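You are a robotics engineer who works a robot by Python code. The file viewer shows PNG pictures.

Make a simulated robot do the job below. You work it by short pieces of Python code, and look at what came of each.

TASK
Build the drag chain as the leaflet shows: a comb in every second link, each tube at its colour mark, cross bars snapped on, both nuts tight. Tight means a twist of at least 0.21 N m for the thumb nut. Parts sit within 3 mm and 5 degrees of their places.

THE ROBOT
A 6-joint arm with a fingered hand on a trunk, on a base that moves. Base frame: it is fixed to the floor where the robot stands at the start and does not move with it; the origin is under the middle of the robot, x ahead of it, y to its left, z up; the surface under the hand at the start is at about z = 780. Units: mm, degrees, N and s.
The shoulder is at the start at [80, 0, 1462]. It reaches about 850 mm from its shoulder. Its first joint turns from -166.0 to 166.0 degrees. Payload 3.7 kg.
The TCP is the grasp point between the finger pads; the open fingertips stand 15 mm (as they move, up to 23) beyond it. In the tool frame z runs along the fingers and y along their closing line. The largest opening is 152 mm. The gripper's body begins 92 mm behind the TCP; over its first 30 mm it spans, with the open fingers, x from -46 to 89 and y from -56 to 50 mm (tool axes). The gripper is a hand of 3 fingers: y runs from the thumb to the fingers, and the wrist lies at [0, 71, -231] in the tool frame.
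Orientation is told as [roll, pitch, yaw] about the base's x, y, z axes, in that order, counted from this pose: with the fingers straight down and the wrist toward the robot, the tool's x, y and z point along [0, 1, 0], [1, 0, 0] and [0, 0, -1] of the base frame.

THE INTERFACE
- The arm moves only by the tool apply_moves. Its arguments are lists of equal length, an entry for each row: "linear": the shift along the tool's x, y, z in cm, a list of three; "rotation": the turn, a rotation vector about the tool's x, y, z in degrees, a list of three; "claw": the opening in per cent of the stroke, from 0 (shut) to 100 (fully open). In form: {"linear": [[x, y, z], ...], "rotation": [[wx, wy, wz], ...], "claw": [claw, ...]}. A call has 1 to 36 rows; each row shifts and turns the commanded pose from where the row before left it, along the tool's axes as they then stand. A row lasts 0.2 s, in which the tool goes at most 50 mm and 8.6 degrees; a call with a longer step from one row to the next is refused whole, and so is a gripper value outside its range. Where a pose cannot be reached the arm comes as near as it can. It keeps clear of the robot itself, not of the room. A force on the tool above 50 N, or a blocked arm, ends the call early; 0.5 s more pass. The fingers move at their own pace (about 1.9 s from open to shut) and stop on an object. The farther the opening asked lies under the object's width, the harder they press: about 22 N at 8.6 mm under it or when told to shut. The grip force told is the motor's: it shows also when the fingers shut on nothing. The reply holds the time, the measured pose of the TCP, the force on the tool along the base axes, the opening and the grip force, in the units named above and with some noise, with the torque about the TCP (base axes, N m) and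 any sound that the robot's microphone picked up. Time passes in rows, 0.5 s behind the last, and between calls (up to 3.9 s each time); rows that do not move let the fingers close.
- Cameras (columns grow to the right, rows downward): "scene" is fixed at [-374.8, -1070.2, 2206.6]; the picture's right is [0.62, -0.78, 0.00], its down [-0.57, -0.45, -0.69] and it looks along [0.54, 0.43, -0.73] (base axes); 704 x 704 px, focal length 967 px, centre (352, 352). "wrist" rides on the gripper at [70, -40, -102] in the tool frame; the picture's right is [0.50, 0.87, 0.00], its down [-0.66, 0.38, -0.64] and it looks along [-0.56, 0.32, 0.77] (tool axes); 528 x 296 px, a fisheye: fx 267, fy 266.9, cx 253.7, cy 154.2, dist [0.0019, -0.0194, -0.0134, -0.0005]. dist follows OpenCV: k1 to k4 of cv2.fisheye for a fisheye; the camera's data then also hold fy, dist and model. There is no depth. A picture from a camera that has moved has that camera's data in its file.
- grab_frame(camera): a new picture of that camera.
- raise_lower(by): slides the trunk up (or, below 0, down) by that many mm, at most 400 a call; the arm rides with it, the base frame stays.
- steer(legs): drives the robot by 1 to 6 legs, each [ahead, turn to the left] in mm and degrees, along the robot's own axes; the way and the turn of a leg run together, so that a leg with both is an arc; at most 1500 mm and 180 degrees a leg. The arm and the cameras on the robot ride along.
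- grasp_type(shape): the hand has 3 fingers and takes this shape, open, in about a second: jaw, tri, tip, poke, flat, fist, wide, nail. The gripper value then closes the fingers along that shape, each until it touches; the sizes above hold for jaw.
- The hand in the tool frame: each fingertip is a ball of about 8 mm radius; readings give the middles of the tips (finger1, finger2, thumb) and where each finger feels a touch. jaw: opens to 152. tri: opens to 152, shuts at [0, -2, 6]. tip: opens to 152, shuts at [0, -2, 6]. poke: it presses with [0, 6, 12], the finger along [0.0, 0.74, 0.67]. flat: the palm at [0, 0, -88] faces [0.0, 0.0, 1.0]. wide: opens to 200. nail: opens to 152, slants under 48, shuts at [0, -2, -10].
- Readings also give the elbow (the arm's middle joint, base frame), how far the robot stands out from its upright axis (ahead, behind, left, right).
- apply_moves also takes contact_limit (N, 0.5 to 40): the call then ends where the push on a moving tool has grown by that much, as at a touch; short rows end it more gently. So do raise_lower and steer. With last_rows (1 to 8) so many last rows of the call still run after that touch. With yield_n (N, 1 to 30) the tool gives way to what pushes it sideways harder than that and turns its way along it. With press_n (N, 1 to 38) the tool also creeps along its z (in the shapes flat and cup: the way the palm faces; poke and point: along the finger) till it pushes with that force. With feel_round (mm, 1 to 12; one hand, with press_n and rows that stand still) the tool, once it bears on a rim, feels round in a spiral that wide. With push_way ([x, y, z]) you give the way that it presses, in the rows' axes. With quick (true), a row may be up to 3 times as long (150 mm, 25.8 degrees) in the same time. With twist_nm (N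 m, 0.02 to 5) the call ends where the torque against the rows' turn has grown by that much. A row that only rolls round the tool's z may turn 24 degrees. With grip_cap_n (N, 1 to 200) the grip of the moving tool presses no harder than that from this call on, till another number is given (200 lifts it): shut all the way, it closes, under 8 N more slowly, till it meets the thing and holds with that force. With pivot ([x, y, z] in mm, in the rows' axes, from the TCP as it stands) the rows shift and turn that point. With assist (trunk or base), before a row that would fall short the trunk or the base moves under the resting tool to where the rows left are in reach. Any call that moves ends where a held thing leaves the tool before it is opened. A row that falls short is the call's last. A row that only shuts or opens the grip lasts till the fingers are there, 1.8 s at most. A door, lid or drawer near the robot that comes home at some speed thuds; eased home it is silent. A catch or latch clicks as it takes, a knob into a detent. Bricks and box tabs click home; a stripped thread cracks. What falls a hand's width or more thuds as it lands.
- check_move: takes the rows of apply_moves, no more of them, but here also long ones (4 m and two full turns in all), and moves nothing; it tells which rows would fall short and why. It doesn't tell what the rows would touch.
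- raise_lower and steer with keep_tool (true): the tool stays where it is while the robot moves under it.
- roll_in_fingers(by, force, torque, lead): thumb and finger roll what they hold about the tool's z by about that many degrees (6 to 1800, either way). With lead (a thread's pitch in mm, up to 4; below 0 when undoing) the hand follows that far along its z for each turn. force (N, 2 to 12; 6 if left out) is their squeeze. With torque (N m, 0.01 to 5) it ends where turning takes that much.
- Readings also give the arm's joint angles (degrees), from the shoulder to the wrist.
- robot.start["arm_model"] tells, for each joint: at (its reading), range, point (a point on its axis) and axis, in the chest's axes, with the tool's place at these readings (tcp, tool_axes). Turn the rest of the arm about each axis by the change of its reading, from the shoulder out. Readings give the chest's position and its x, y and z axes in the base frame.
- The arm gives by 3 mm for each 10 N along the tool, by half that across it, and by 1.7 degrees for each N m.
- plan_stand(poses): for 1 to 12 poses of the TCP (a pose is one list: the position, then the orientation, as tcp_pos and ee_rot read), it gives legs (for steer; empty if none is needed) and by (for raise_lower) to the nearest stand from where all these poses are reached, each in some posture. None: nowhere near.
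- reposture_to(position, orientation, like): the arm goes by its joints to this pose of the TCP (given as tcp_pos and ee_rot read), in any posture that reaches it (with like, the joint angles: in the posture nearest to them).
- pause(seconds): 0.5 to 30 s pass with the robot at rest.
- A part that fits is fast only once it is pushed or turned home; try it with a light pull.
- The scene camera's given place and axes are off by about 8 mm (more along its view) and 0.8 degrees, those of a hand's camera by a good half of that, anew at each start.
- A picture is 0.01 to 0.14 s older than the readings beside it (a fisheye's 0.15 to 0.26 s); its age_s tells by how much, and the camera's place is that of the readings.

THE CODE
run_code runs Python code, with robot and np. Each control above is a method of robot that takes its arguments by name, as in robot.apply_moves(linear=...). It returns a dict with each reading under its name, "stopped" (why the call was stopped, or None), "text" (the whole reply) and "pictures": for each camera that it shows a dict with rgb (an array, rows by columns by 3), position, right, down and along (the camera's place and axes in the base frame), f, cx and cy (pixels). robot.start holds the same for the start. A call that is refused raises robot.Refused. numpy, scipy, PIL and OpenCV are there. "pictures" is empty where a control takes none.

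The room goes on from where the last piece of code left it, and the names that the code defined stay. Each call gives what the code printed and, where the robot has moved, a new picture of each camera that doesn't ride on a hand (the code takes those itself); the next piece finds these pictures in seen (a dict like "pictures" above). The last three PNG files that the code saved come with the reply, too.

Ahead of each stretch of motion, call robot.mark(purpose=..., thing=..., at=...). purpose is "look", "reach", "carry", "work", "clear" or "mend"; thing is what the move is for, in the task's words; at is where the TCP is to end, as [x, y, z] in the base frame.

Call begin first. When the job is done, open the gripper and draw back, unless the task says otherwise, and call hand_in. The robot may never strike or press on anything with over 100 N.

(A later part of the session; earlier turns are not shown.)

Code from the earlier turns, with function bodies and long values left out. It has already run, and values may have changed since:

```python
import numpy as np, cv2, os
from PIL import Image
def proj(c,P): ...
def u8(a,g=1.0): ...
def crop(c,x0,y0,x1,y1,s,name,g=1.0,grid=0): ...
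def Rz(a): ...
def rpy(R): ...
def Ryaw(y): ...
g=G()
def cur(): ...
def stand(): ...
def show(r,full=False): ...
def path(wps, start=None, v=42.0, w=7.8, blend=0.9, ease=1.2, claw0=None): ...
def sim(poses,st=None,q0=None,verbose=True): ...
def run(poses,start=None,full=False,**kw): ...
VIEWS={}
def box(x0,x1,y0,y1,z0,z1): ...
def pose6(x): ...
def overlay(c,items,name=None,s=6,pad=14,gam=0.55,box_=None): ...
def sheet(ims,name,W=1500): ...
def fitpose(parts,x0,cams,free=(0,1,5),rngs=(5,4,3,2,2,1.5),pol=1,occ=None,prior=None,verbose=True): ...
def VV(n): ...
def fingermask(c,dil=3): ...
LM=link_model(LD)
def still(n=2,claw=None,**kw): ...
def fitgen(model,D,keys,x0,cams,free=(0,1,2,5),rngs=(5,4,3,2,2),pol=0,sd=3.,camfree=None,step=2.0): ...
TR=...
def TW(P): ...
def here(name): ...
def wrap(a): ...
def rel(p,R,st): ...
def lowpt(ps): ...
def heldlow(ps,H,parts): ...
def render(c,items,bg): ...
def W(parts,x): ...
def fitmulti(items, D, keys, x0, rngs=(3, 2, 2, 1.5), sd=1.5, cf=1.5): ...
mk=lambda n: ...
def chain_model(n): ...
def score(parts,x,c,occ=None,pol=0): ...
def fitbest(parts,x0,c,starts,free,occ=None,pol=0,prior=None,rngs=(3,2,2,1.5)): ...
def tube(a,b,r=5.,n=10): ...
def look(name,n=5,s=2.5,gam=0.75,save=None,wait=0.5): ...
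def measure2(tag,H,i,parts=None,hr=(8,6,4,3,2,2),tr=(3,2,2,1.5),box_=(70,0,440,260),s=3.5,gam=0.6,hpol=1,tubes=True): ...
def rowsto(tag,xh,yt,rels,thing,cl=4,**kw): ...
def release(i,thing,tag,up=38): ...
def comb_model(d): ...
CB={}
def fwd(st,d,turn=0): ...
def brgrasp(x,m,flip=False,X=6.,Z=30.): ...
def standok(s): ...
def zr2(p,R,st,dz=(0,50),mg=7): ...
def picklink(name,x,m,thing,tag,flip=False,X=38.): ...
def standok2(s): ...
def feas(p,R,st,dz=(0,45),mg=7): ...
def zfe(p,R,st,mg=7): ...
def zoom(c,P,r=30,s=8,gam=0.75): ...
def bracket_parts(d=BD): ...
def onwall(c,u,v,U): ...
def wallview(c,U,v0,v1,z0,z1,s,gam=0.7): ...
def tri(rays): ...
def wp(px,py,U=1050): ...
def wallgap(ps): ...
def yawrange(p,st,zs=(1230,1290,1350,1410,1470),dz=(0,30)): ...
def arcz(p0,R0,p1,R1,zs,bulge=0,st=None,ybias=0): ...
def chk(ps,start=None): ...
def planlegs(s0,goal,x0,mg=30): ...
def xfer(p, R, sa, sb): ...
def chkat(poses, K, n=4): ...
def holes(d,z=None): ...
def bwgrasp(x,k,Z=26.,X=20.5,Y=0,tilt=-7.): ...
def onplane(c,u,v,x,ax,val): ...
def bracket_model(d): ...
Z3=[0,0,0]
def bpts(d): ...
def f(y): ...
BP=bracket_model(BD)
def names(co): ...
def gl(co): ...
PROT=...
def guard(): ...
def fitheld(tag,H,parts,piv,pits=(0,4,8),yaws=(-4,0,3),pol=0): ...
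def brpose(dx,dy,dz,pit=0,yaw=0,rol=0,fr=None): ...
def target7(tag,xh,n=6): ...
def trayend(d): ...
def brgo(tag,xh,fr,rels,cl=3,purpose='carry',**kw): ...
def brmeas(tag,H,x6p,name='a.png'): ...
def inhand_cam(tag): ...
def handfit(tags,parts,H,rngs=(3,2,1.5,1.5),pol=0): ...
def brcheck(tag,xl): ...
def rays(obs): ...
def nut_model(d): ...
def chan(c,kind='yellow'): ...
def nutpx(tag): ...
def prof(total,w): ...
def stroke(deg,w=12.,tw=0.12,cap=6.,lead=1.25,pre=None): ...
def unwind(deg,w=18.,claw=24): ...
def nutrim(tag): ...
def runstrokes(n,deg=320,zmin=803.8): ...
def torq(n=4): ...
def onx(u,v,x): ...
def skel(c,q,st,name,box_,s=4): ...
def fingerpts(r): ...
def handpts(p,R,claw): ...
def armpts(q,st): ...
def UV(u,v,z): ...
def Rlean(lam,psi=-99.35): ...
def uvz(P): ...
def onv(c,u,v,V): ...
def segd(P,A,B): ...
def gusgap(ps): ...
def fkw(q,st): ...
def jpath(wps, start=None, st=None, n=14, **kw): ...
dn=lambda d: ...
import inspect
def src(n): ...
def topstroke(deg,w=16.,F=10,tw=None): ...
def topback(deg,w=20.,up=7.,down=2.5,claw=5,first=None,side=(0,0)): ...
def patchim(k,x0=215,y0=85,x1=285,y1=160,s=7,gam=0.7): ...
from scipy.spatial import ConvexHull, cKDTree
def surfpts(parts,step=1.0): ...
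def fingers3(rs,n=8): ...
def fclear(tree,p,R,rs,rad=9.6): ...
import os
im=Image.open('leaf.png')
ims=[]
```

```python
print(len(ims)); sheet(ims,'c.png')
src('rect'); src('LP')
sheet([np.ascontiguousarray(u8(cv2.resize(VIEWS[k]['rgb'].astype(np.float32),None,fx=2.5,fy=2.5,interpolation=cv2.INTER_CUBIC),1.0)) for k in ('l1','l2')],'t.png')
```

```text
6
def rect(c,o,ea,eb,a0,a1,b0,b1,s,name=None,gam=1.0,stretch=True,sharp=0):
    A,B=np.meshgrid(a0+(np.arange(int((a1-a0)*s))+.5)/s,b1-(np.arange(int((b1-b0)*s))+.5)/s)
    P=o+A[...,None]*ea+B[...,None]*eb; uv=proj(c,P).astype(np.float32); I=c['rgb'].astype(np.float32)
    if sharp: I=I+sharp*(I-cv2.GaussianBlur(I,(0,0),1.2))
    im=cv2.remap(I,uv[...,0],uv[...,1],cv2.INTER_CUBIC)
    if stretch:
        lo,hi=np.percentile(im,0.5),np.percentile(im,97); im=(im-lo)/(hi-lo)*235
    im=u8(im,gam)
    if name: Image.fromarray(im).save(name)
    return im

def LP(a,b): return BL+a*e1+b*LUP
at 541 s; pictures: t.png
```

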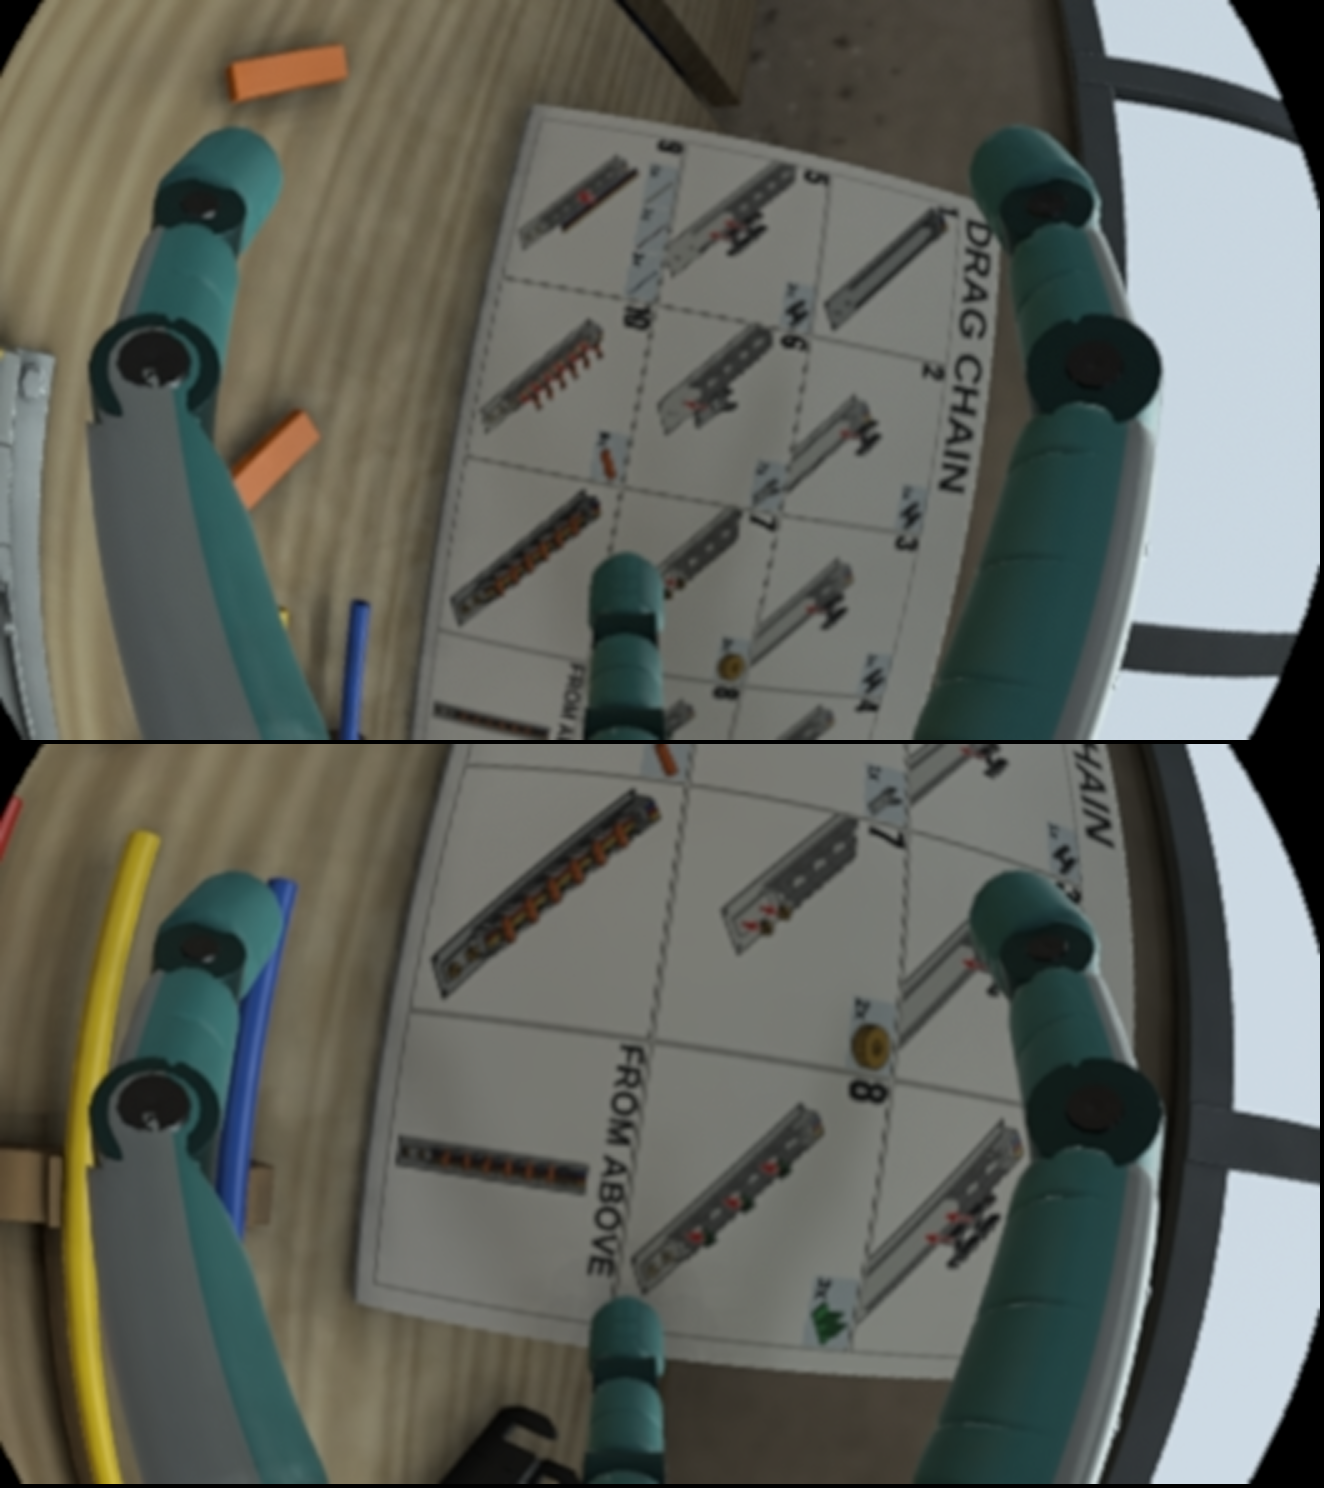

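View /workdir/runs/start0/c.png

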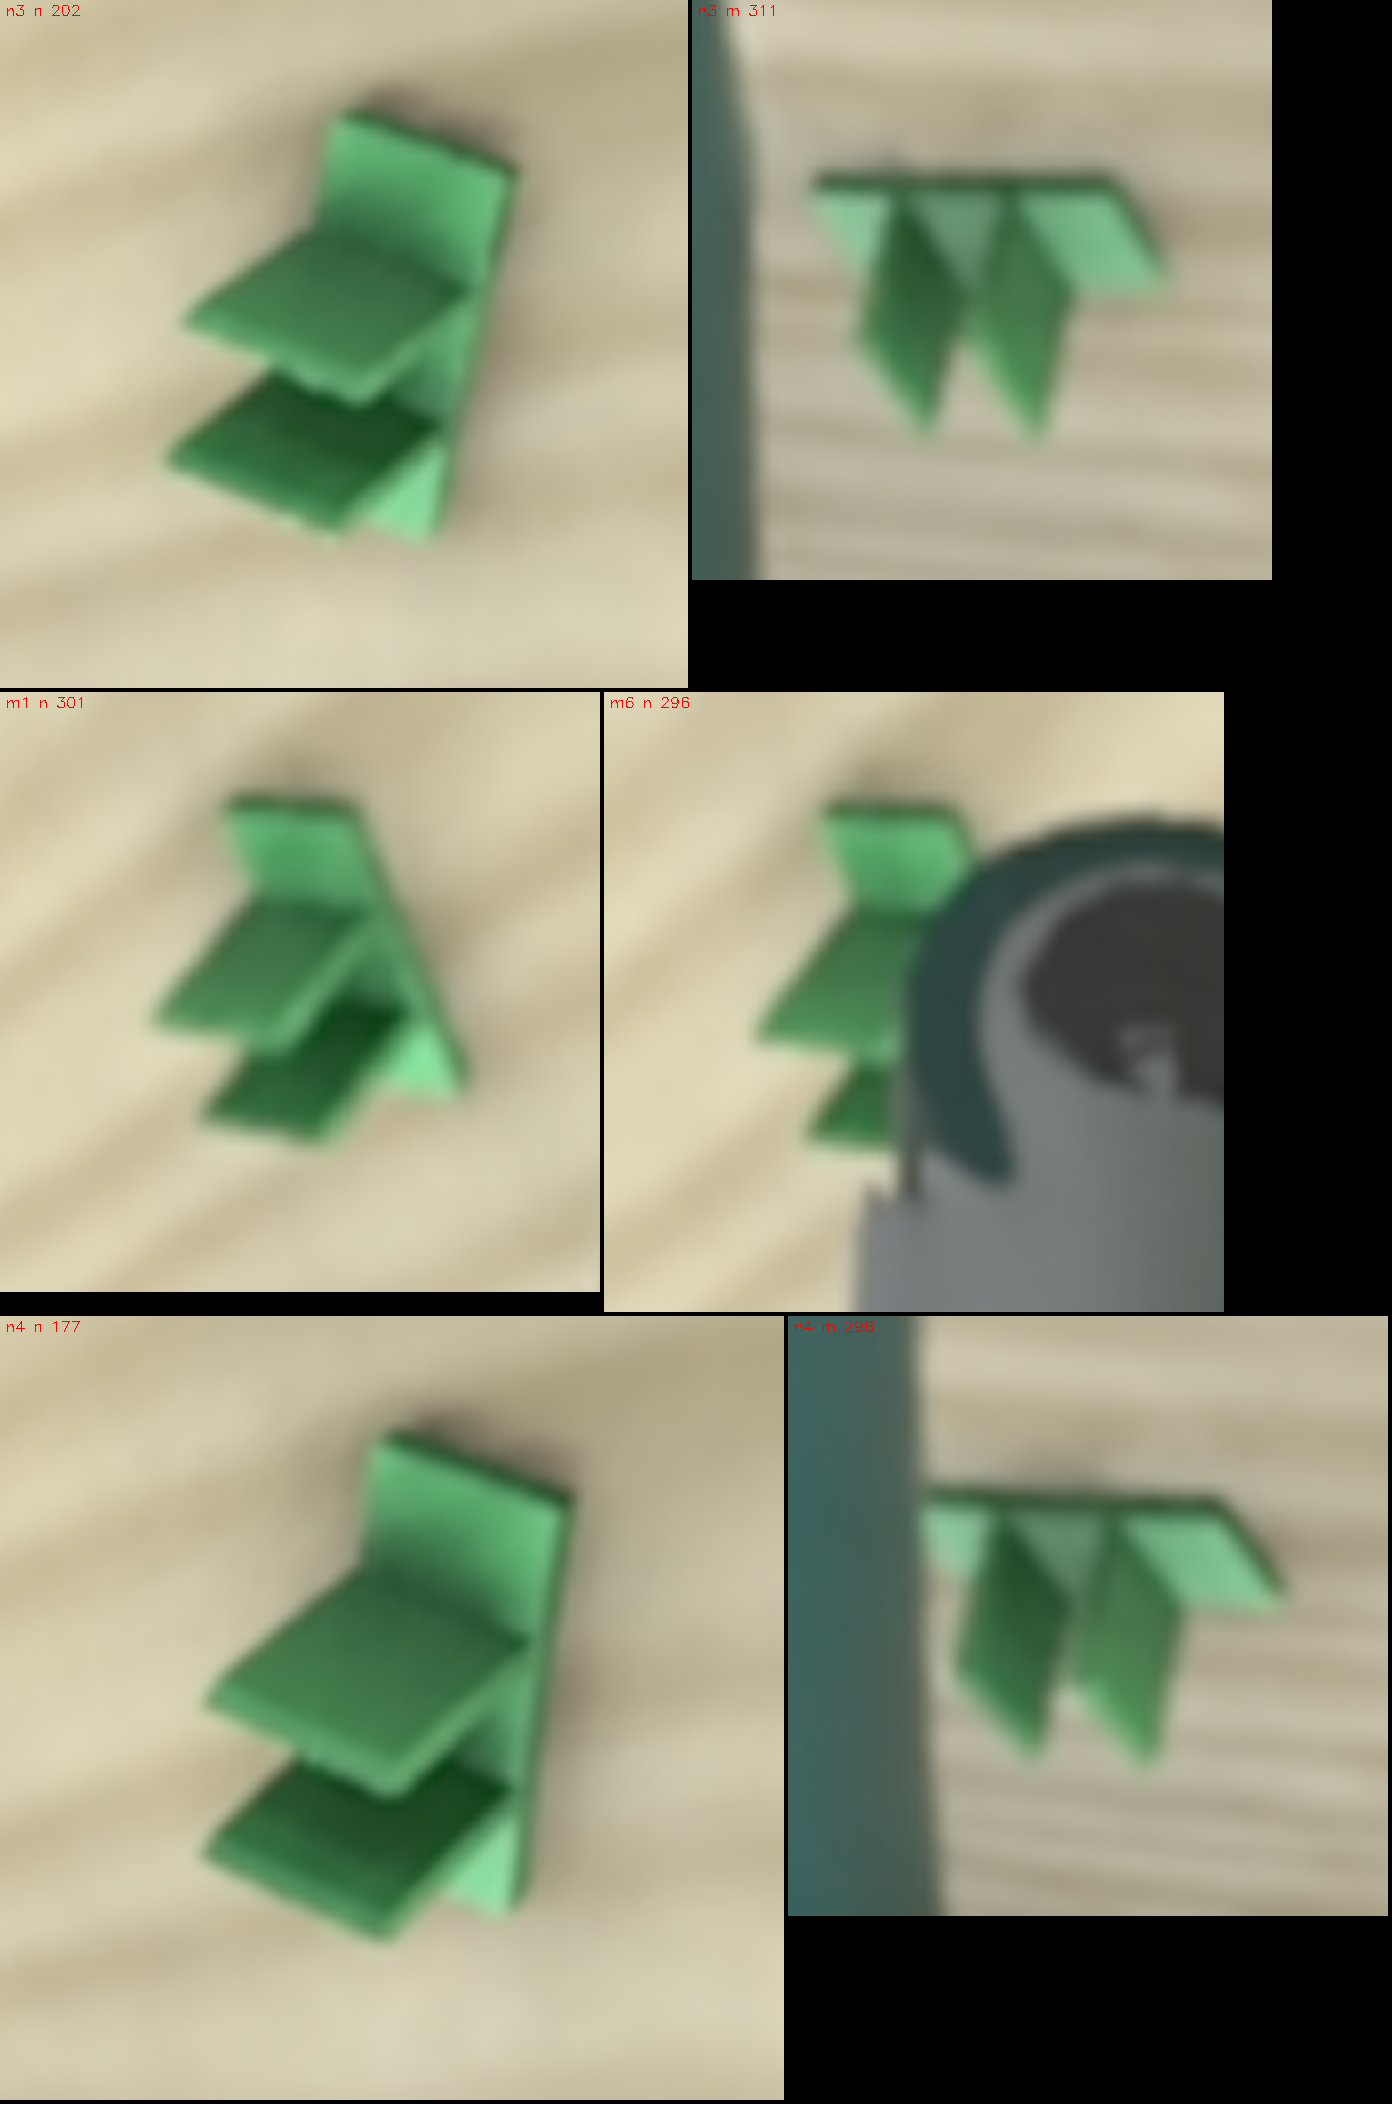

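```python
def comb_model(d):
    out=[box(-d['l'],d['l'],-d['w'],d['w'],0,d['t'])]
    for s in (1,-1):
        poly=np.array([(s*d['fy']-d['ft'],d['t']),(s*d['fy']+d['ft'],d['t']),(s*d['fy']+d['ft'],d['fh']-d['fc']),(s*d['fy']+0.15,d['fh']),(s*d['fy']-0.15,d['fh']),(s*d['fy']-d['ft'],d['fh']-d['fc'])])
        out.append(np.r_[np.c_[np.full(6,-d['lf']),poly],np.c_[np.full(6,d['lf']),poly]])
    return out
CD2=dict(l=10.2,lf=10.2,w=19.4,t=2.2,fy=6.8,ft=1.0,fh=24.,fc=2.5)
cams=[VV(k) for k in ('n3','n4','m1')]
xs=[fitpose(comb_model(CD2),np.r_[CB['n'][:2],778.5,0,0,49.5],[c],free=(0,1,5),rngs=(5,4,3,2),pol=0) for c in cams]
for c in cams: c['mask']=np.zeros(c['rgb'].shape[:2],bool)
xn,CD3=fitgen(comb_model,CD2,['l','lf','w','t','fy','fh'],xs[1],cams,free=(0,1,5),rngs=(3,2,2,1.5),camfree=1.0,step=1.0)
sheet([overlay(c,[(comb_model(CD3),pose6(fitpose(comb_model(CD3),x,[c],free=(0,1,5),rngs=(2,1.5),pol=0)))],s=9,gam=0.9,pad=6) for c,x in zip(cams,xs)],'a.png')
CHAIN=[v+[69.7*i,0,0] for i in range(6) for v in LM]+[v+[418.5,0,0] for v in BP[:5]]
tch=cKDTree(surfpts(CHAIN[len(LM):4*len(LM)],0.8))
def fingersC(rs,n=10,off=1.3): return fingers3([r+off for r in rs],n)
# comb in link 2, single finger (thumb) on the -X side: tool y = +X
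Rt=np.array([[0,1,0],[1,0,0],[0,0,-1.]]).T
for zb in (21.5,):
  for ye,rp in ((-4,8.5),(-2,11),(-5,7)):
    print('ye',ye,[(h,np.round([tch.query(np.array([69.7+35+10.25-ye,0,4.2+h+zb+6])+F@Rt.T)[0].min()-9.3 for F in fingersC([rp,rp,25.5-ye])],1).tolist()) for h in (0,2,4,6,8)])
```

```text
fit [363.64, -507.54, 778.5, 0.0, 0.0, 49.49] n 43 med 0.13 in 0.86
fit [363.64, -507.74, 778.5, 0.0, 0.0, 49.66] n 41 med 0.10 in 0.98
fit [363.02, -506.45, 778.5, 0.0, 0.0, 48.91] n 38 med 0.15 in 0.89
pose [363.25, -506.79, 778.5, 0.0, 0.0, 49.3] {'l': 9.9, 'lf': 9.9, 'w': 19.2, 't': 3.3, 'fy': 6.8, 'ft': 1.0, 'fh': 24.4, 'fc': 2.5} [[-0.3, -0.6, 0.5, -0.0, -0.0, 0.0], [-0.2, -0.5, 0.3, -0.0, 0.0, -0.0], [0.5, 0.5, -0.6, -0.0, -0.0, -0.0]]
fit [363.51, -507.07, 778.5, 0.0, 0.0, 49.46] n 234 med 0.21 in 0.83
fit [363.55, -507.2, 778.5, 0.0, 0.0, 49.28] n 257 med 0.22 in 0.90
fit [362.89, -506.05, 778.5, 0.0, 0.0, 49.52] n 156 med 0.23 in 0.82
ye -4 [(0, [-1.8, -1.8, 10.7]), (2, [-0.8, -0.8, 10.7]), (4, [0.2, 0.2, 10.7]), (6, [1.2, 1.2, 10.7]), (8, [2.0, 2.0, 10.7])]
ye -2 [(0, [-2.7, -2.7, 10.7]), (2, [-1.8, -1.8, 10.7]), (4, [-0.9, -0.9, 10.7]), (6, [-0.4, -0.4, 10.7]), (8, [-0.1, -0.1, 10.7])]
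ye -5 [(0, [-1.2, -1.2, 10.7]), (2, [-0.1, -0.1, 10.7]), (4, [0.8, 0.8, 10.7]), (6, [1.9, 1.9, 10.7]), (8, [2.9, 2.9, 10.7])]
at 541 s; pictures: a.png
```

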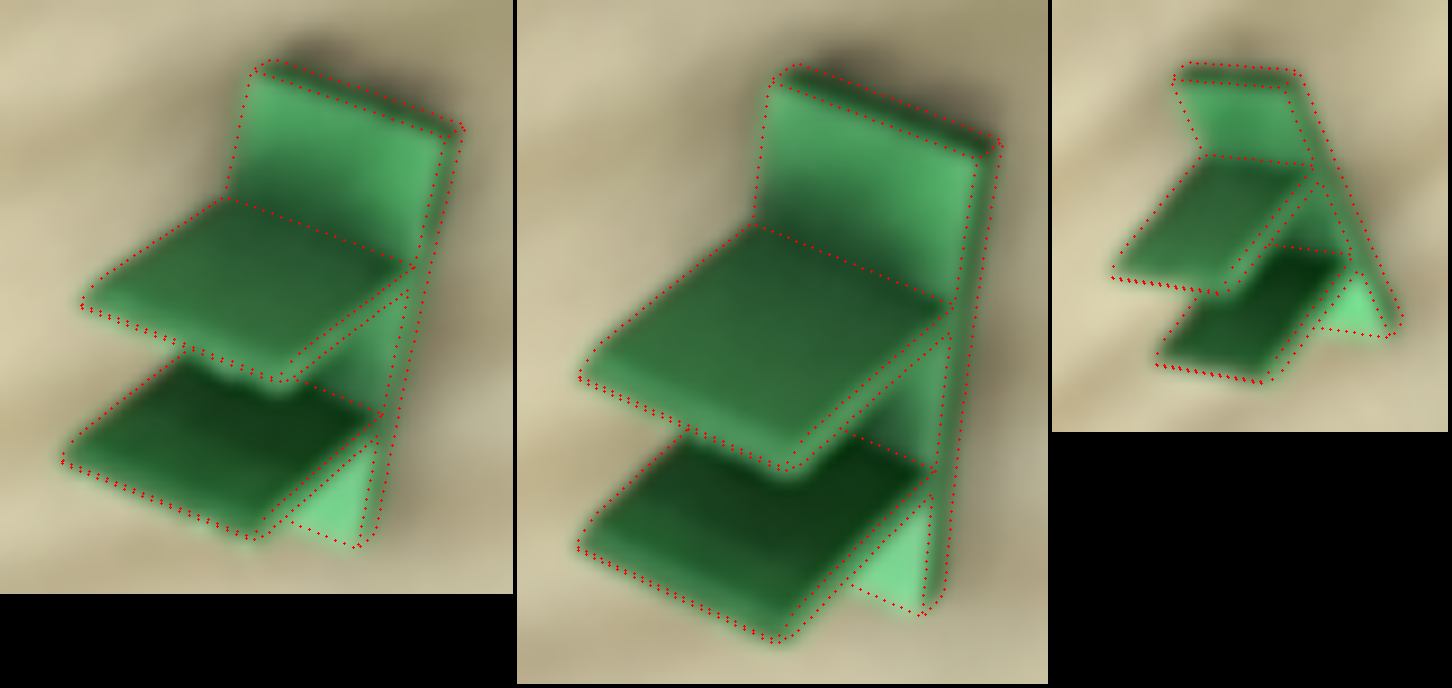

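```python
CD3.update(l=10.,lf=10.,w=19.4,t=3.,fh=24.8); CMB=comb_model(CD3); CB['n']=np.array([363.3,-506.9,778.5,0,0,49.4])
for ye,rp in ((-4,8.5),(-5,7)):
    for sg in (1,-1):
        Rt=np.array([[0,sg,0],[sg,0,0],[0,0,-1.]]).T
        print('ye',ye,'pair side',sg,[(h,float(np.round(min(tch.query(np.array([69.7+35+sg*(10-ye),0,4.2+h+22.5+6])+F@Rt.T)[0].min()-9.3 for F in fingersC([rp,rp,25.5-ye])),1))) for h in (0,2,4,6,8,10,12,14)])
FAZ={'th':180,'f1':60,'f2':-60}
def zr_(p,R,st,dz=(0,45),mg=6):
    ok=[zc for zc in range(1238,1479,20) if feas(p,R,st[:3]+(zc,),dz=dz)>=mg]
    return (ok[0],ok[-1]) if ok else None
def linkc(i): return TW([69.7*(i-1)+35+1.4,1.4,0])
def combopts(nm,links,st,sides=(1,-1)):
    x=CB[nm]
    for f,fa in FAZ.items():
        for d in (0,180):
            az=x[5]+d; y=wrap(az-fa); p=np.r_[x[:2]-14*Rz(az)[:2,0],807]; a=zr_(p,Ryaw(y),st)
            if not a: continue
            for i in links:
                for sg in sides:
                    az2=TR[5]+(180 if sg>0 else 0); y2=wrap(az2-fa); p2=np.r_[linkc(i)[:2]-14*Rz(az2)[:2,0],815]; b=zr_(p2,Ryaw(y2),st)
                    if b: print(nm,f,'pick yaw %d rel %d'%(y,rel(p,Ryaw(y),st)),a,'-> link',i,'side',sg,'yaw %d rel %d'%(y2,rel(p2,Ryaw(y2),st)),b)
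st=stand(); combopts('n',(2,4,6),st); combopts('m',(2,4,6),st)
```

```text
ye -4 pair side 1 [(0, -1.2), (2, -0.2), (4, 0.8), (6, 1.7), (8, 2.2), (10, 2.7), (12, 3.4), (14, 4.0)]
ye -4 pair side -1 [(0, -2.9), (2, -1.9), (4, -1.1), (6, -0.2), (8, 0.7), (10, 1.6), (12, 2.4), (14, 3.3)]
ye -5 pair side 1 [(0, -0.6), (2, 0.5), (4, 1.5), (6, 2.5), (8, 3.3), (10, 4.0), (12, 4.6), (14, 5.3)]
ye -5 pair side -1 [(0, -1.8), (2, -1.0), (4, -0.1), (6, 0.9), (8, 1.8), (10, 2.7), (12, 3.6), (14, 4.5)]
n th pick yaw 49 rel 119 (1238, 1478) -> link 2 side 1 yaw -99 rel -99 (1338, 1478)
n th pick yaw 49 rel 119 (1238, 1478) -> link 4 side 1 yaw -99 rel -60 (1478, 1478)
n th pick yaw 49 rel 119 (1238, 1478) -> link 4 side -1 yaw 80 rel 72 (1418, 1478)
n th pick yaw 49 rel 119 (1238, 1478) -> link 6 side -1 yaw 80 rel 112 (1298, 1478)
n f1 pick yaw -10 rel 62 (1378, 1378) -> link 4 side -1 yaw -159 rel -131 (1338, 1478)
n f1 pick yaw -10 rel 62 (1378, 1378) -> link 6 side 1 yaw 20 rel 59 (1478, 1478)
n f1 pick yaw -10 rel 62 (1378, 1378) -> link 6 side -1 yaw -159 rel -95 (1338, 1478)
n f1 pick yaw 169 rel -103 (1258, 1458) -> link 4 side -1 yaw -159 rel -131 (1338, 1478)
n f1 pick yaw 169 rel -103 (1258, 1458) -> link 6 side 1 yaw 20 rel 59 (1478, 1478)
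n f1 pick yaw 169 rel -103 (1258, 1458) -> link 6 side -1 yaw -159 rel -95 (1338, 1478)
n f2 pick yaw 109 rel -167 (1398, 1478) -> link 2 side 1 yaw 140 rel 103 (1318, 1478)
n f2 pick yaw 109 rel -167 (1398, 1478) -> link 4 side 1 yaw 140 rel 150 (1338, 1478)
n f2 pick yaw 109 rel -167 (1398, 1478) -> link 6 side 1 yaw 140 rel -162 (1318, 1478)
m th pick yaw 173 rel -120 (1238, 1378) -> link 2 side 1 yaw -99 rel -99 (1338, 1478)
m th pick yaw 173 rel -120 (1238, 1378) -> link 4 side 1 yaw -99 rel -60 (1478, 1478)
m th pick yaw 173 rel -120 (1238, 1378) -> link 4 side -1 yaw 80 rel 72 (1418, 1478)
m th pick yaw 173 rel -120 (1238, 1378) -> link 6 side -1 yaw 80 rel 112 (1298, 1478)
m f2 pick yaw 53 rel 105 (1238, 1338) -> link 2 side 1 yaw 140 rel 103 (1318, 1478)
m f2 pick yaw 53 rel 105 (1238, 1338) -> link 4 side 1 yaw 140 rel 150 (1338, 1478)
m f2 pick yaw 53 rel 105 (1238, 1338) -> link 6 side 1 yaw 140 rel -162 (1318, 1478)
at 541 s; pictures: none, as the robot has not moved
```

```python
def combgrasp(x,f,d,off=14.5,z=807.):
    az=x[5]+d; return np.r_[x[:2]-off*Rz(az)[:2,0],z],Ryaw(wrap(az-FAZ[f]))
Gp,GR=combgrasp(CB['n'],'f1',180); p,R=cur(); print(Gp,rpy(GR))
ps=[(p,R,19)]; g.claw=19
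ps+=path([(p+[0,0,22],R,20),(p+[-8,-25,42],Ryaw(-164),26),(Gp+[0,0,38],GR,35)],v=36)
sim(ps); print(lowpt(ps[3:]))
robot.mark(purpose='reach',thing='comb',at=Gp.round(1).tolist())
r=run(ps); assert not r['stopped']
r=show(robot.raise_lower(by=-118,keep_tool=True))
look('s1'); c=VV('s1')
x=fitpose(CMB,CB['n'],[c],free=(0,1,5),rngs=(6,4,3,2,2),pol=0)
overlay(c,[(CMB,pose6(x))],'a.png',s=4,gam=0.8,box_=(100,20,400,230)); print(here('s1')[0])
```

```text
[ 372.7 -495.9  807. ] [  0.    0.  169.4]
rows 8 margin 29 maxdq 8 leaflet 371 armlow 1004 end [80.0, 25.0, 48.0, 42.0, -69.0, 89.0]  
829.3999999999886
STOP: None time_s 543.8 | tcp_pos [371.5, -496.0, 845.3] | ee_rot [-0.3, -0.1, 168.7] | force [0.1, -0.1, 0.5] | ft_torque [0.0, 0.02, 0.03] | opening 52.5 | grasp_force 0.1 | fingertips [[30.3, 17.1, 5.5], [-30.1, 16.7, 6.0], [0.4, -35.0, 5.8]] | joint angles [79.9, 25.2, 0.0, 48.6, 42.1, -69.0, 89.8] | chest position [204.7, -55.0, 1478.8]
   > joints allow a turn about the tool's z of: [60.0, -30.0]
STOP: None time_s 546.0 | tcp_pos [370.7, -496.2, 847.2] | ee_rot [0.0, 0.0, 168.8] | force [0.0, -0.7, 0.3] | ft_torque [0.0, -0.01, 0.01] | opening 52.4 | grasp_force 0.0 | fingertips [[30.6, 18.1, 5.6], [-30.1, 16.7, 6.0], [0.4, -35.0, 5.8]] | joint angles [79.8, 20.8, 0.0, 81.9, 38.7, -91.1, 108.6] | chest position [204.0, -56.0, 1359.9]
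fit [362.35, -504.78, 778.5, 0.0, 0.0, 48.96] n 20 med 0.18 in 0.95
[ 371.5 -497.   846.5]
at 547 s; pictures: scene, a.png
```

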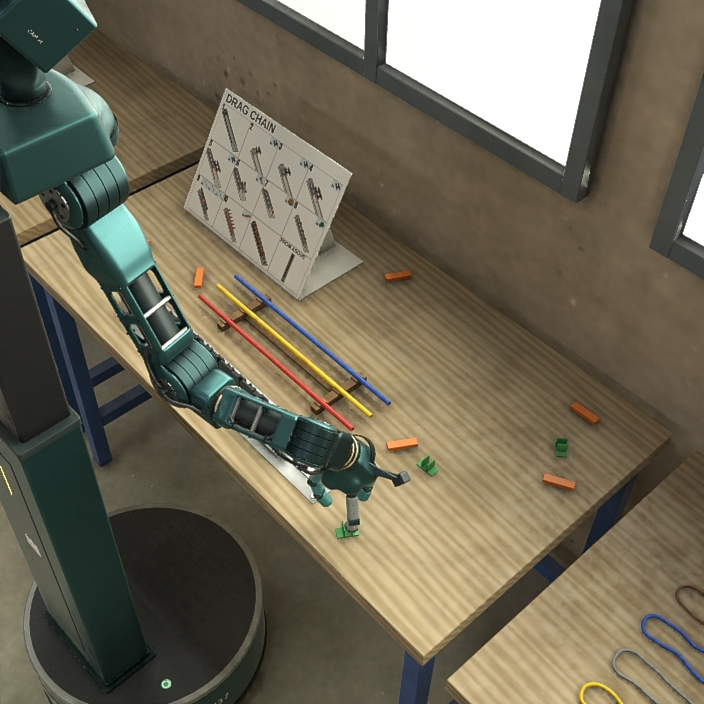

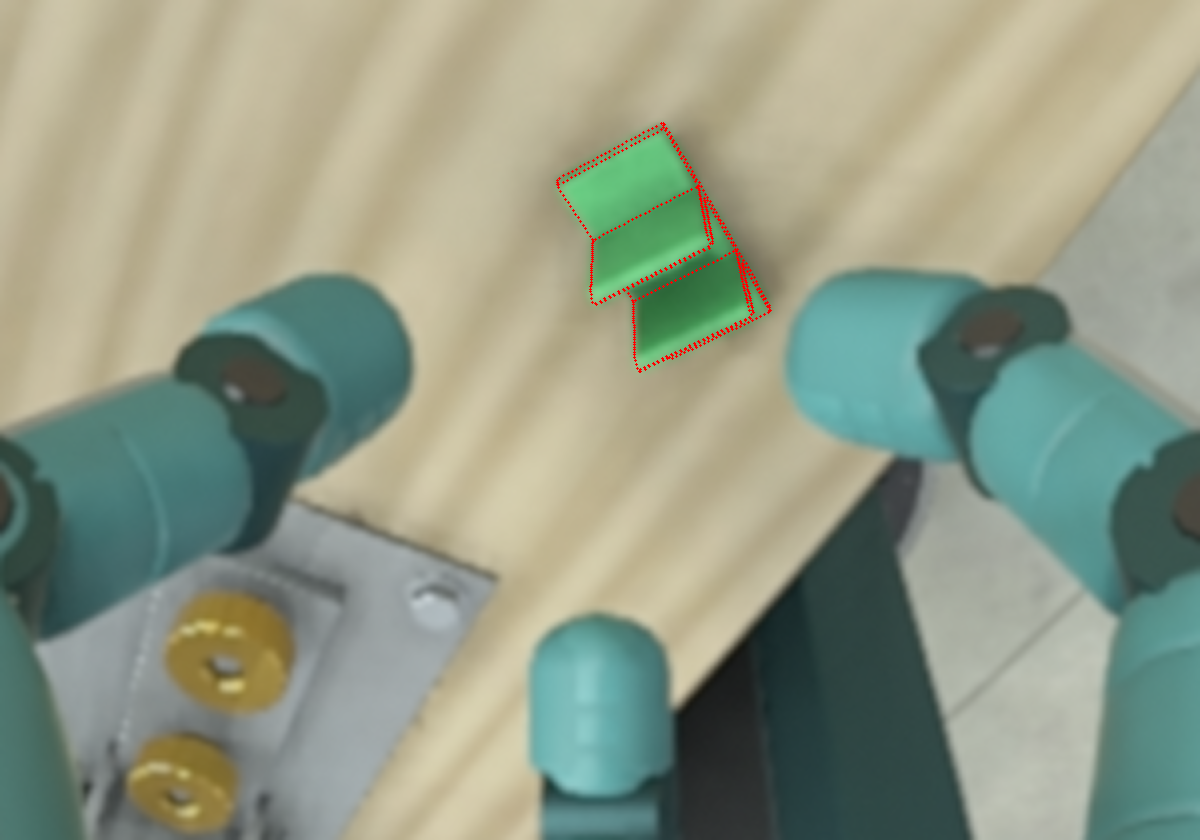

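```python
s_=inspect.getsource(fingermask).replace("&(I[...,2]<I[...,1]*1.17)","&(I[...,2]<I[...,1]*1.17)&(I[...,2]>I[...,1]*0.83)")
exec(s_); 
if 'fingermask' in PROT: PROT['fingermask']=fingermask
VIEWS['s1']['mask']=fingermask(VIEWS['s1']); c=VV('s1')
x=fitpose(CMB,x,[c],free=(0,1,5),rngs=(3,2,2,1.5),pol=0)
xz=fitpose(CMB,x,[c],free=(0,1,2,5),rngs=(2,1.5),pol=0)
xg,CD4=fitgen(comb_model,CD3,['l','lf','w','t','fy','fh'],x,[c],free=(0,1,5),rngs=(2,1.5),step=1.0)
im=overlay(c,[(CMB,pose6(x))],s=10,gam=0.8); sheet([im,np.repeat(cv2.resize(c['mask'].astype(np.uint8)*255,None,fx=1.5,fy=1.5)[...,None],3,-1)],'a.png')
Gp,GR=combgrasp(x,'f1',180); print(Gp,rpy(GR))
```

```text
fit [362.32, -504.96, 778.5, 0.0, 0.0, 49.48] n 289 med 0.35 in 0.75
fit [362.61, -505.7, 780.21, 0.0, 0.0, 49.27] n 299 med 0.31 in 0.82
pose [362.36, -505.18, 778.5, 0.0, 0.0, 49.42] {'l': 10.0, 'lf': 10.1, 'w': 19.4, 't': 3.5, 'fy': 7.0, 'ft': 1.0, 'fh': 25.5, 'fc': 2.5} 
[ 371.7 -493.9  807. ] [  0.    0.  169.5]
at 547 s; pictures: a.png
```

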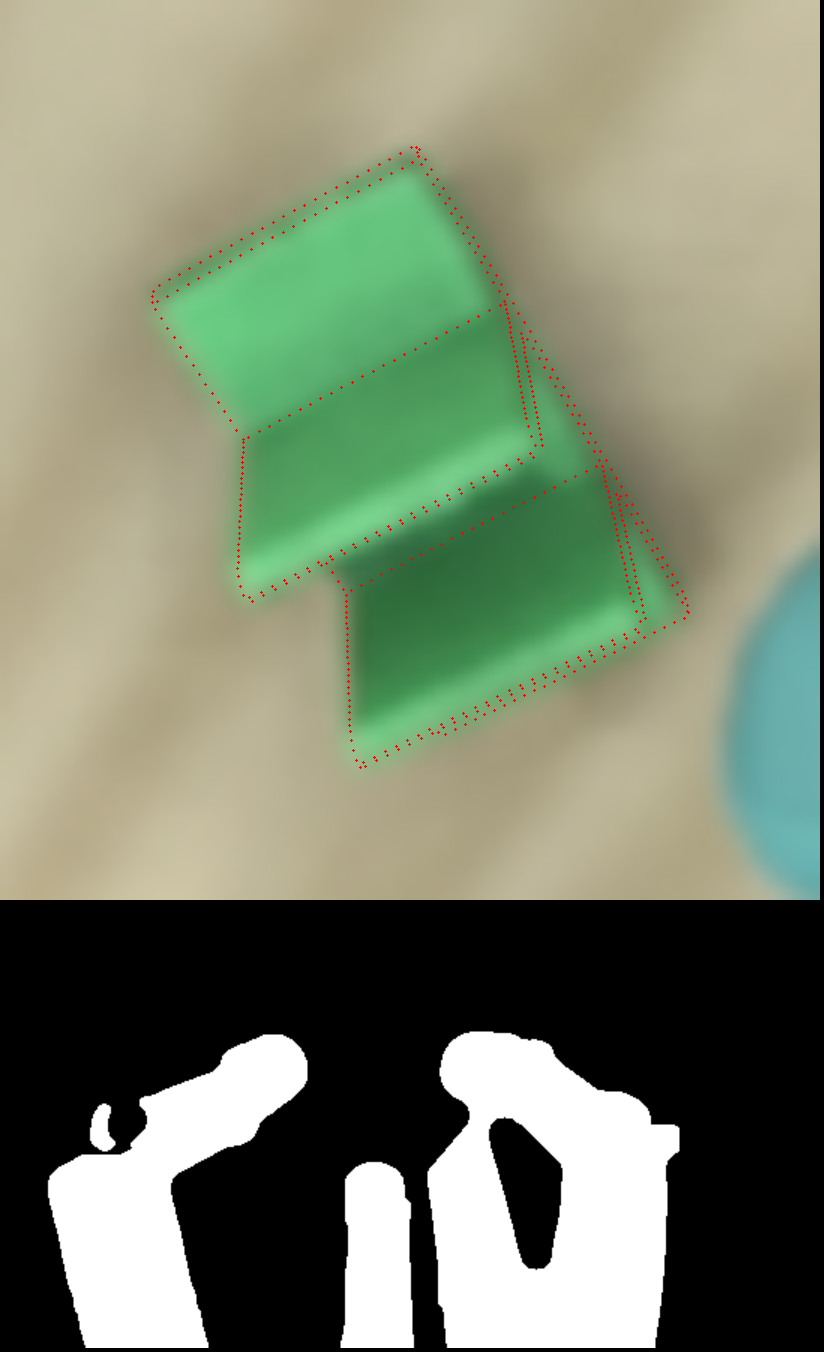

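```python
CD3.update(fh=25.,t=3.1,fy=6.85); CMB=comb_model(CD3); x[:2]=[362.4,-505.2]; CB['n']=x.copy()
Gp,GR=combgrasp(x,'f1',180); s0=here('s1')
ps=path([(Gp+[0,0,15],GR,35),(Gp,GR,35)],start=s0,v=15); sim(ps)
ps+=[(Gp,GR,c_) for c_ in (29,23)]
r=run(ps,start=s0,grip_cap_n=4)
look('s2',wait=0); c=VV('s2'); x2=fitpose(CMB,x,[c],free=range(6),rngs=(4,3,2,1.5),pol=0); print(here('s2')[0],np.hypot(*np.array(r['fingertips'])[:,:2].T))
overlay(c,[(CMB,pose6(x2))],'a.png',s=6,gam=0.8,box_=(160,40,360,220))
```

```text
rows 4 margin 25 maxdq 3 leaflet 496 armlow 976 end [80.0, 20.0, 74.0, 39.0, -85.0, 103.0]  
STOP: None time_s 549.4 | tcp_pos [369.9, -494.4, 807.0] | ee_rot [0.1, -0.2, 169.5] | force [-0.8, 0.0, -0.2] | ft_torque [0.03, -0.01, 0.03] | opening 35.4 | grasp_force 0.0 | fingertips [[18.3, 10.5, 4.4], [-17.8, 11.1, 4.1], [0.3, -22.7, 4.9]] | joint angles [79.7, 20.3, 0.0, 74.3, 38.7, -85.2, 102.9] | chest position [204.0, -56.0, 1360.3]
   > mean force: [0.12, 0.03, 0.0]
   > joints allow a turn about the tool's z of: [60.0, -280.0]
fit [363.34, -501.76, 777.38, -0.03, -5.44, 45.07] n 131 med 0.27 in 0.87
[ 371.2 -494.   806.8] [21.1 21.  22.7]
at 549 s; pictures: scene, a.png
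```

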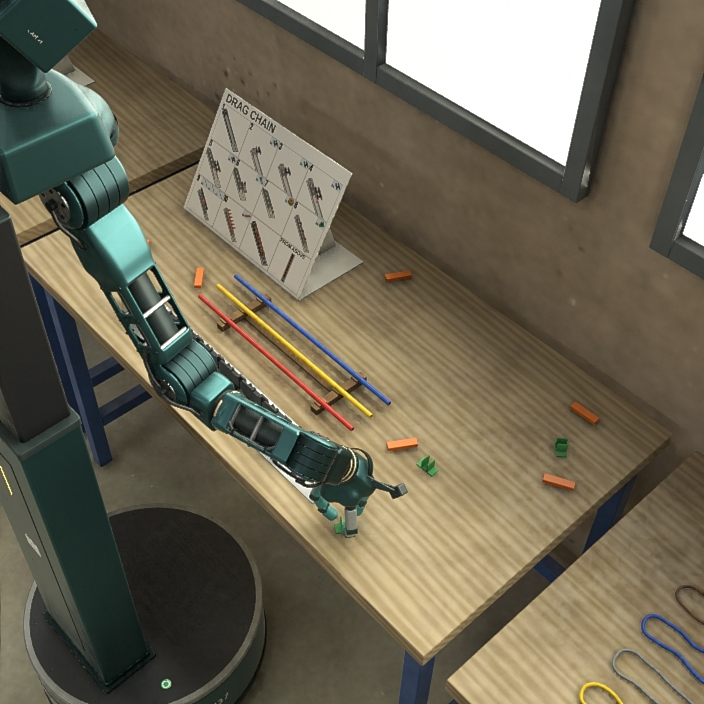

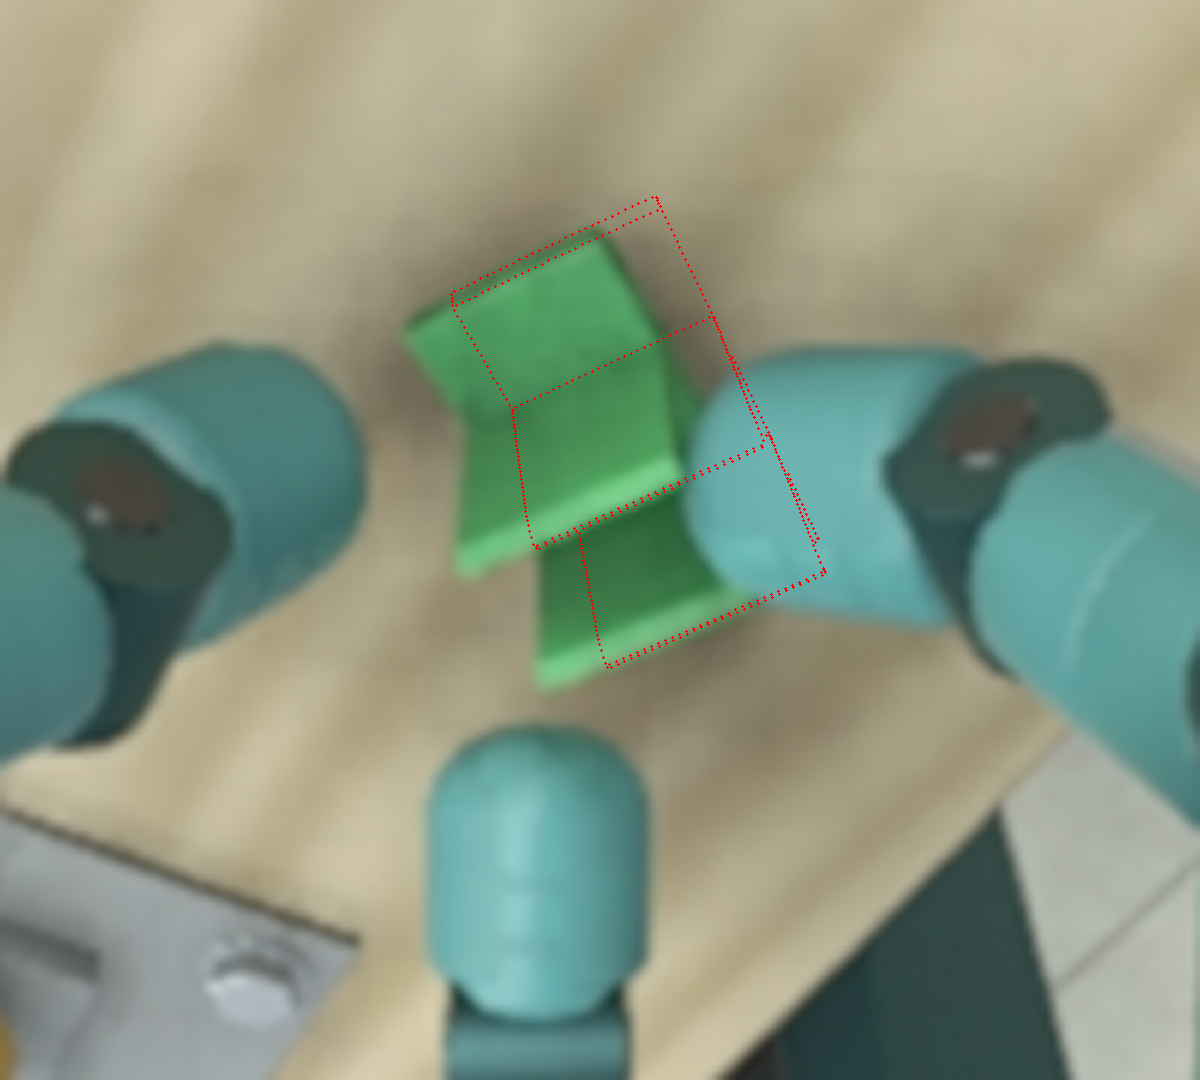

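```python
r=show(still(1,claw=0,grip_cap_n=7))
look('s3',wait=0.5); c=VV('s3'); p,R=here('s3'); r=g.last; print(np.hypot(*np.array(r['fingertips'])[:,:2].T),r.get('touch'),r['grasp_force'])
x0=np.r_[p[:2]+2*Rz(229.4)[:2,0],778.5,0,0,49.4]
x3=fitbest(CMB,x0,c,[[0,0,0],[2,0,0],[-2,0,0],[0,1.5,0],[0,-1.5,0]],range(6),rngs=(4,3,2,1.5),prior=[5,5,2,5,5,5])
overlay(c,[(CMB,pose6(x3))],'a.png',s=7,gam=0.8,box_=(170,50,330,200)); print(x3)
```

```text
STOP: None time_s 550.9 | tcp_pos [369.9, -494.4, 806.9] | ee_rot [0.1, -0.2, 169.5] | force [1.2, -0.8, 0.2] | ft_torque [-0.02, 0.03, -0.02] | opening 17.5 | grasp_force 6.8 | fingertips [[9.4, 5.6, 4.2], [-14.6, 8.5, 4.1], [-0.1, -14.7, 5.5]] | joint angles [79.7, 20.3, 0.0, 74.3, 38.7, -85.2, 102.9] | chest position [204.0, -56.0, 1360.3]
   > mean force: [0.22, -0.16, -0.02]
   > touch: [[7.4, 3.1, 5.3], [-10.8, 2.6, 4.9], [-2.8, -11.3, 5.6]]
   > joints allow a turn about the tool's z of: [60.0, -280.0]
[10.9 16.9 14.7] [[7.3, 3.1, 5.1], [-10.3, 3.3, 5.6], [-1.3, -10.8, 5.9]] 6.8
  score 0.412 [3.49, 1.5, 1.61, 6.91, 0.19, -0.34]
  score 0.365 [2.04, 1.02, 3.18, 8.36, -0.05, -4.34]
  score 0.320 [2.81, 1.91, -3.65, 2.15, 3.98, -2.13]
  score 0.269 [1.74, 1.2, 0.14, -0.18, -7.15, -5.25]
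[ 371.  -491.9  780.1    6.9    0.2   49.1]
at 551 s; pictures: scene, a.png
```

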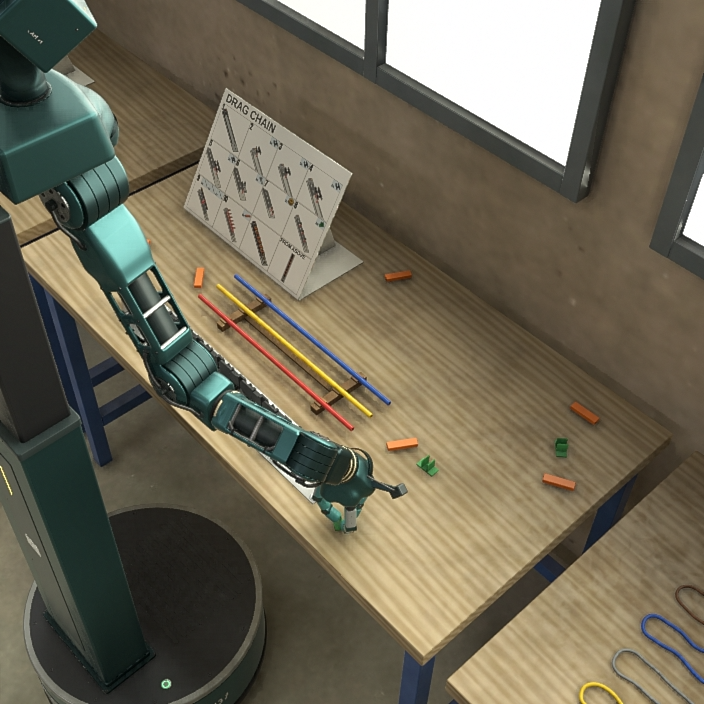

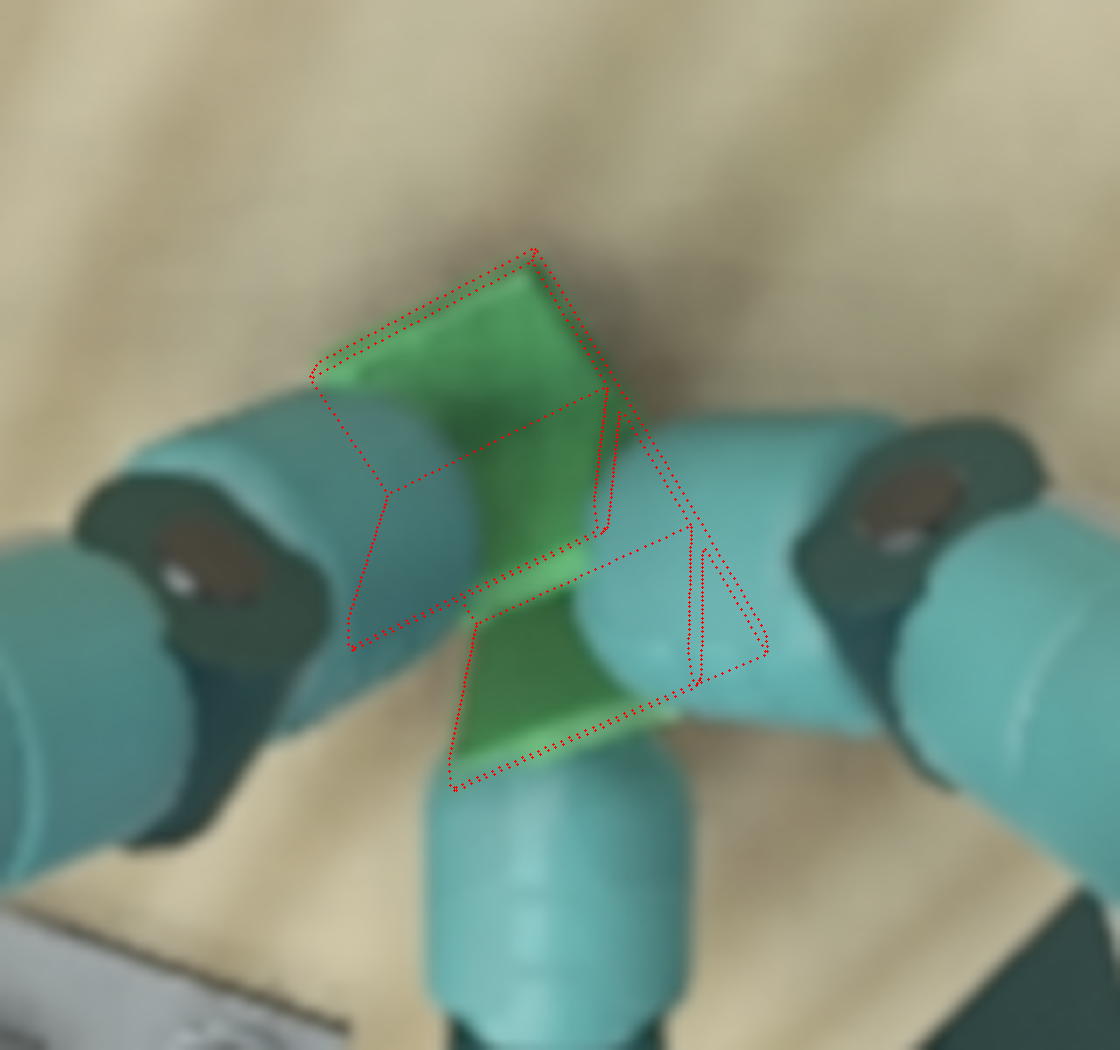

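```python
c=VV('s3'); p,R=here('s3')
x4=fitbest(CMB,x0,c,[[dx,dy,0] for dx in (0,2,4) for dy in (-1.5,0,1.5)],(0,1,5),rngs=(4,3,2,1.5))
x5=fitpose(CMB,x4,[c],free=range(6),rngs=(2,1.5,1.5),pol=0,prior=[2,2,1,3,3,3])
sheet([overlay(c,[(CMB,pose6(xx))],s=6,gam=0.8,box_=(195,70,305,180)) for xx in (x4,x5)],'a.png'); print(x4,x5,p)
```

```text
score 0.401 [4.02, 1.27, 0.0, 0.0, 0.0, -2.49]
  score 0.401 [4.02, 1.27, 0.0, 0.0, 0.0, -2.48]
  score 0.400 [4.1, 1.26, 0.0, 0.0, 0.0, -2.14]
  score 0.400 [4.1, 1.26, 0.0, 0.0, 0.0, -2.14]
fit [370.98, -492.32, 778.46, -0.15, 6.3, 49.56] n 109 med 0.18 in 0.91
[ 371.5 -491.6  778.5    0.     0.    46.9] [ 371.  -492.3  778.5   -0.1    6.3   49.6] [ 371.2 -494.   806.7]
at 551 s; pictures: a.png
```

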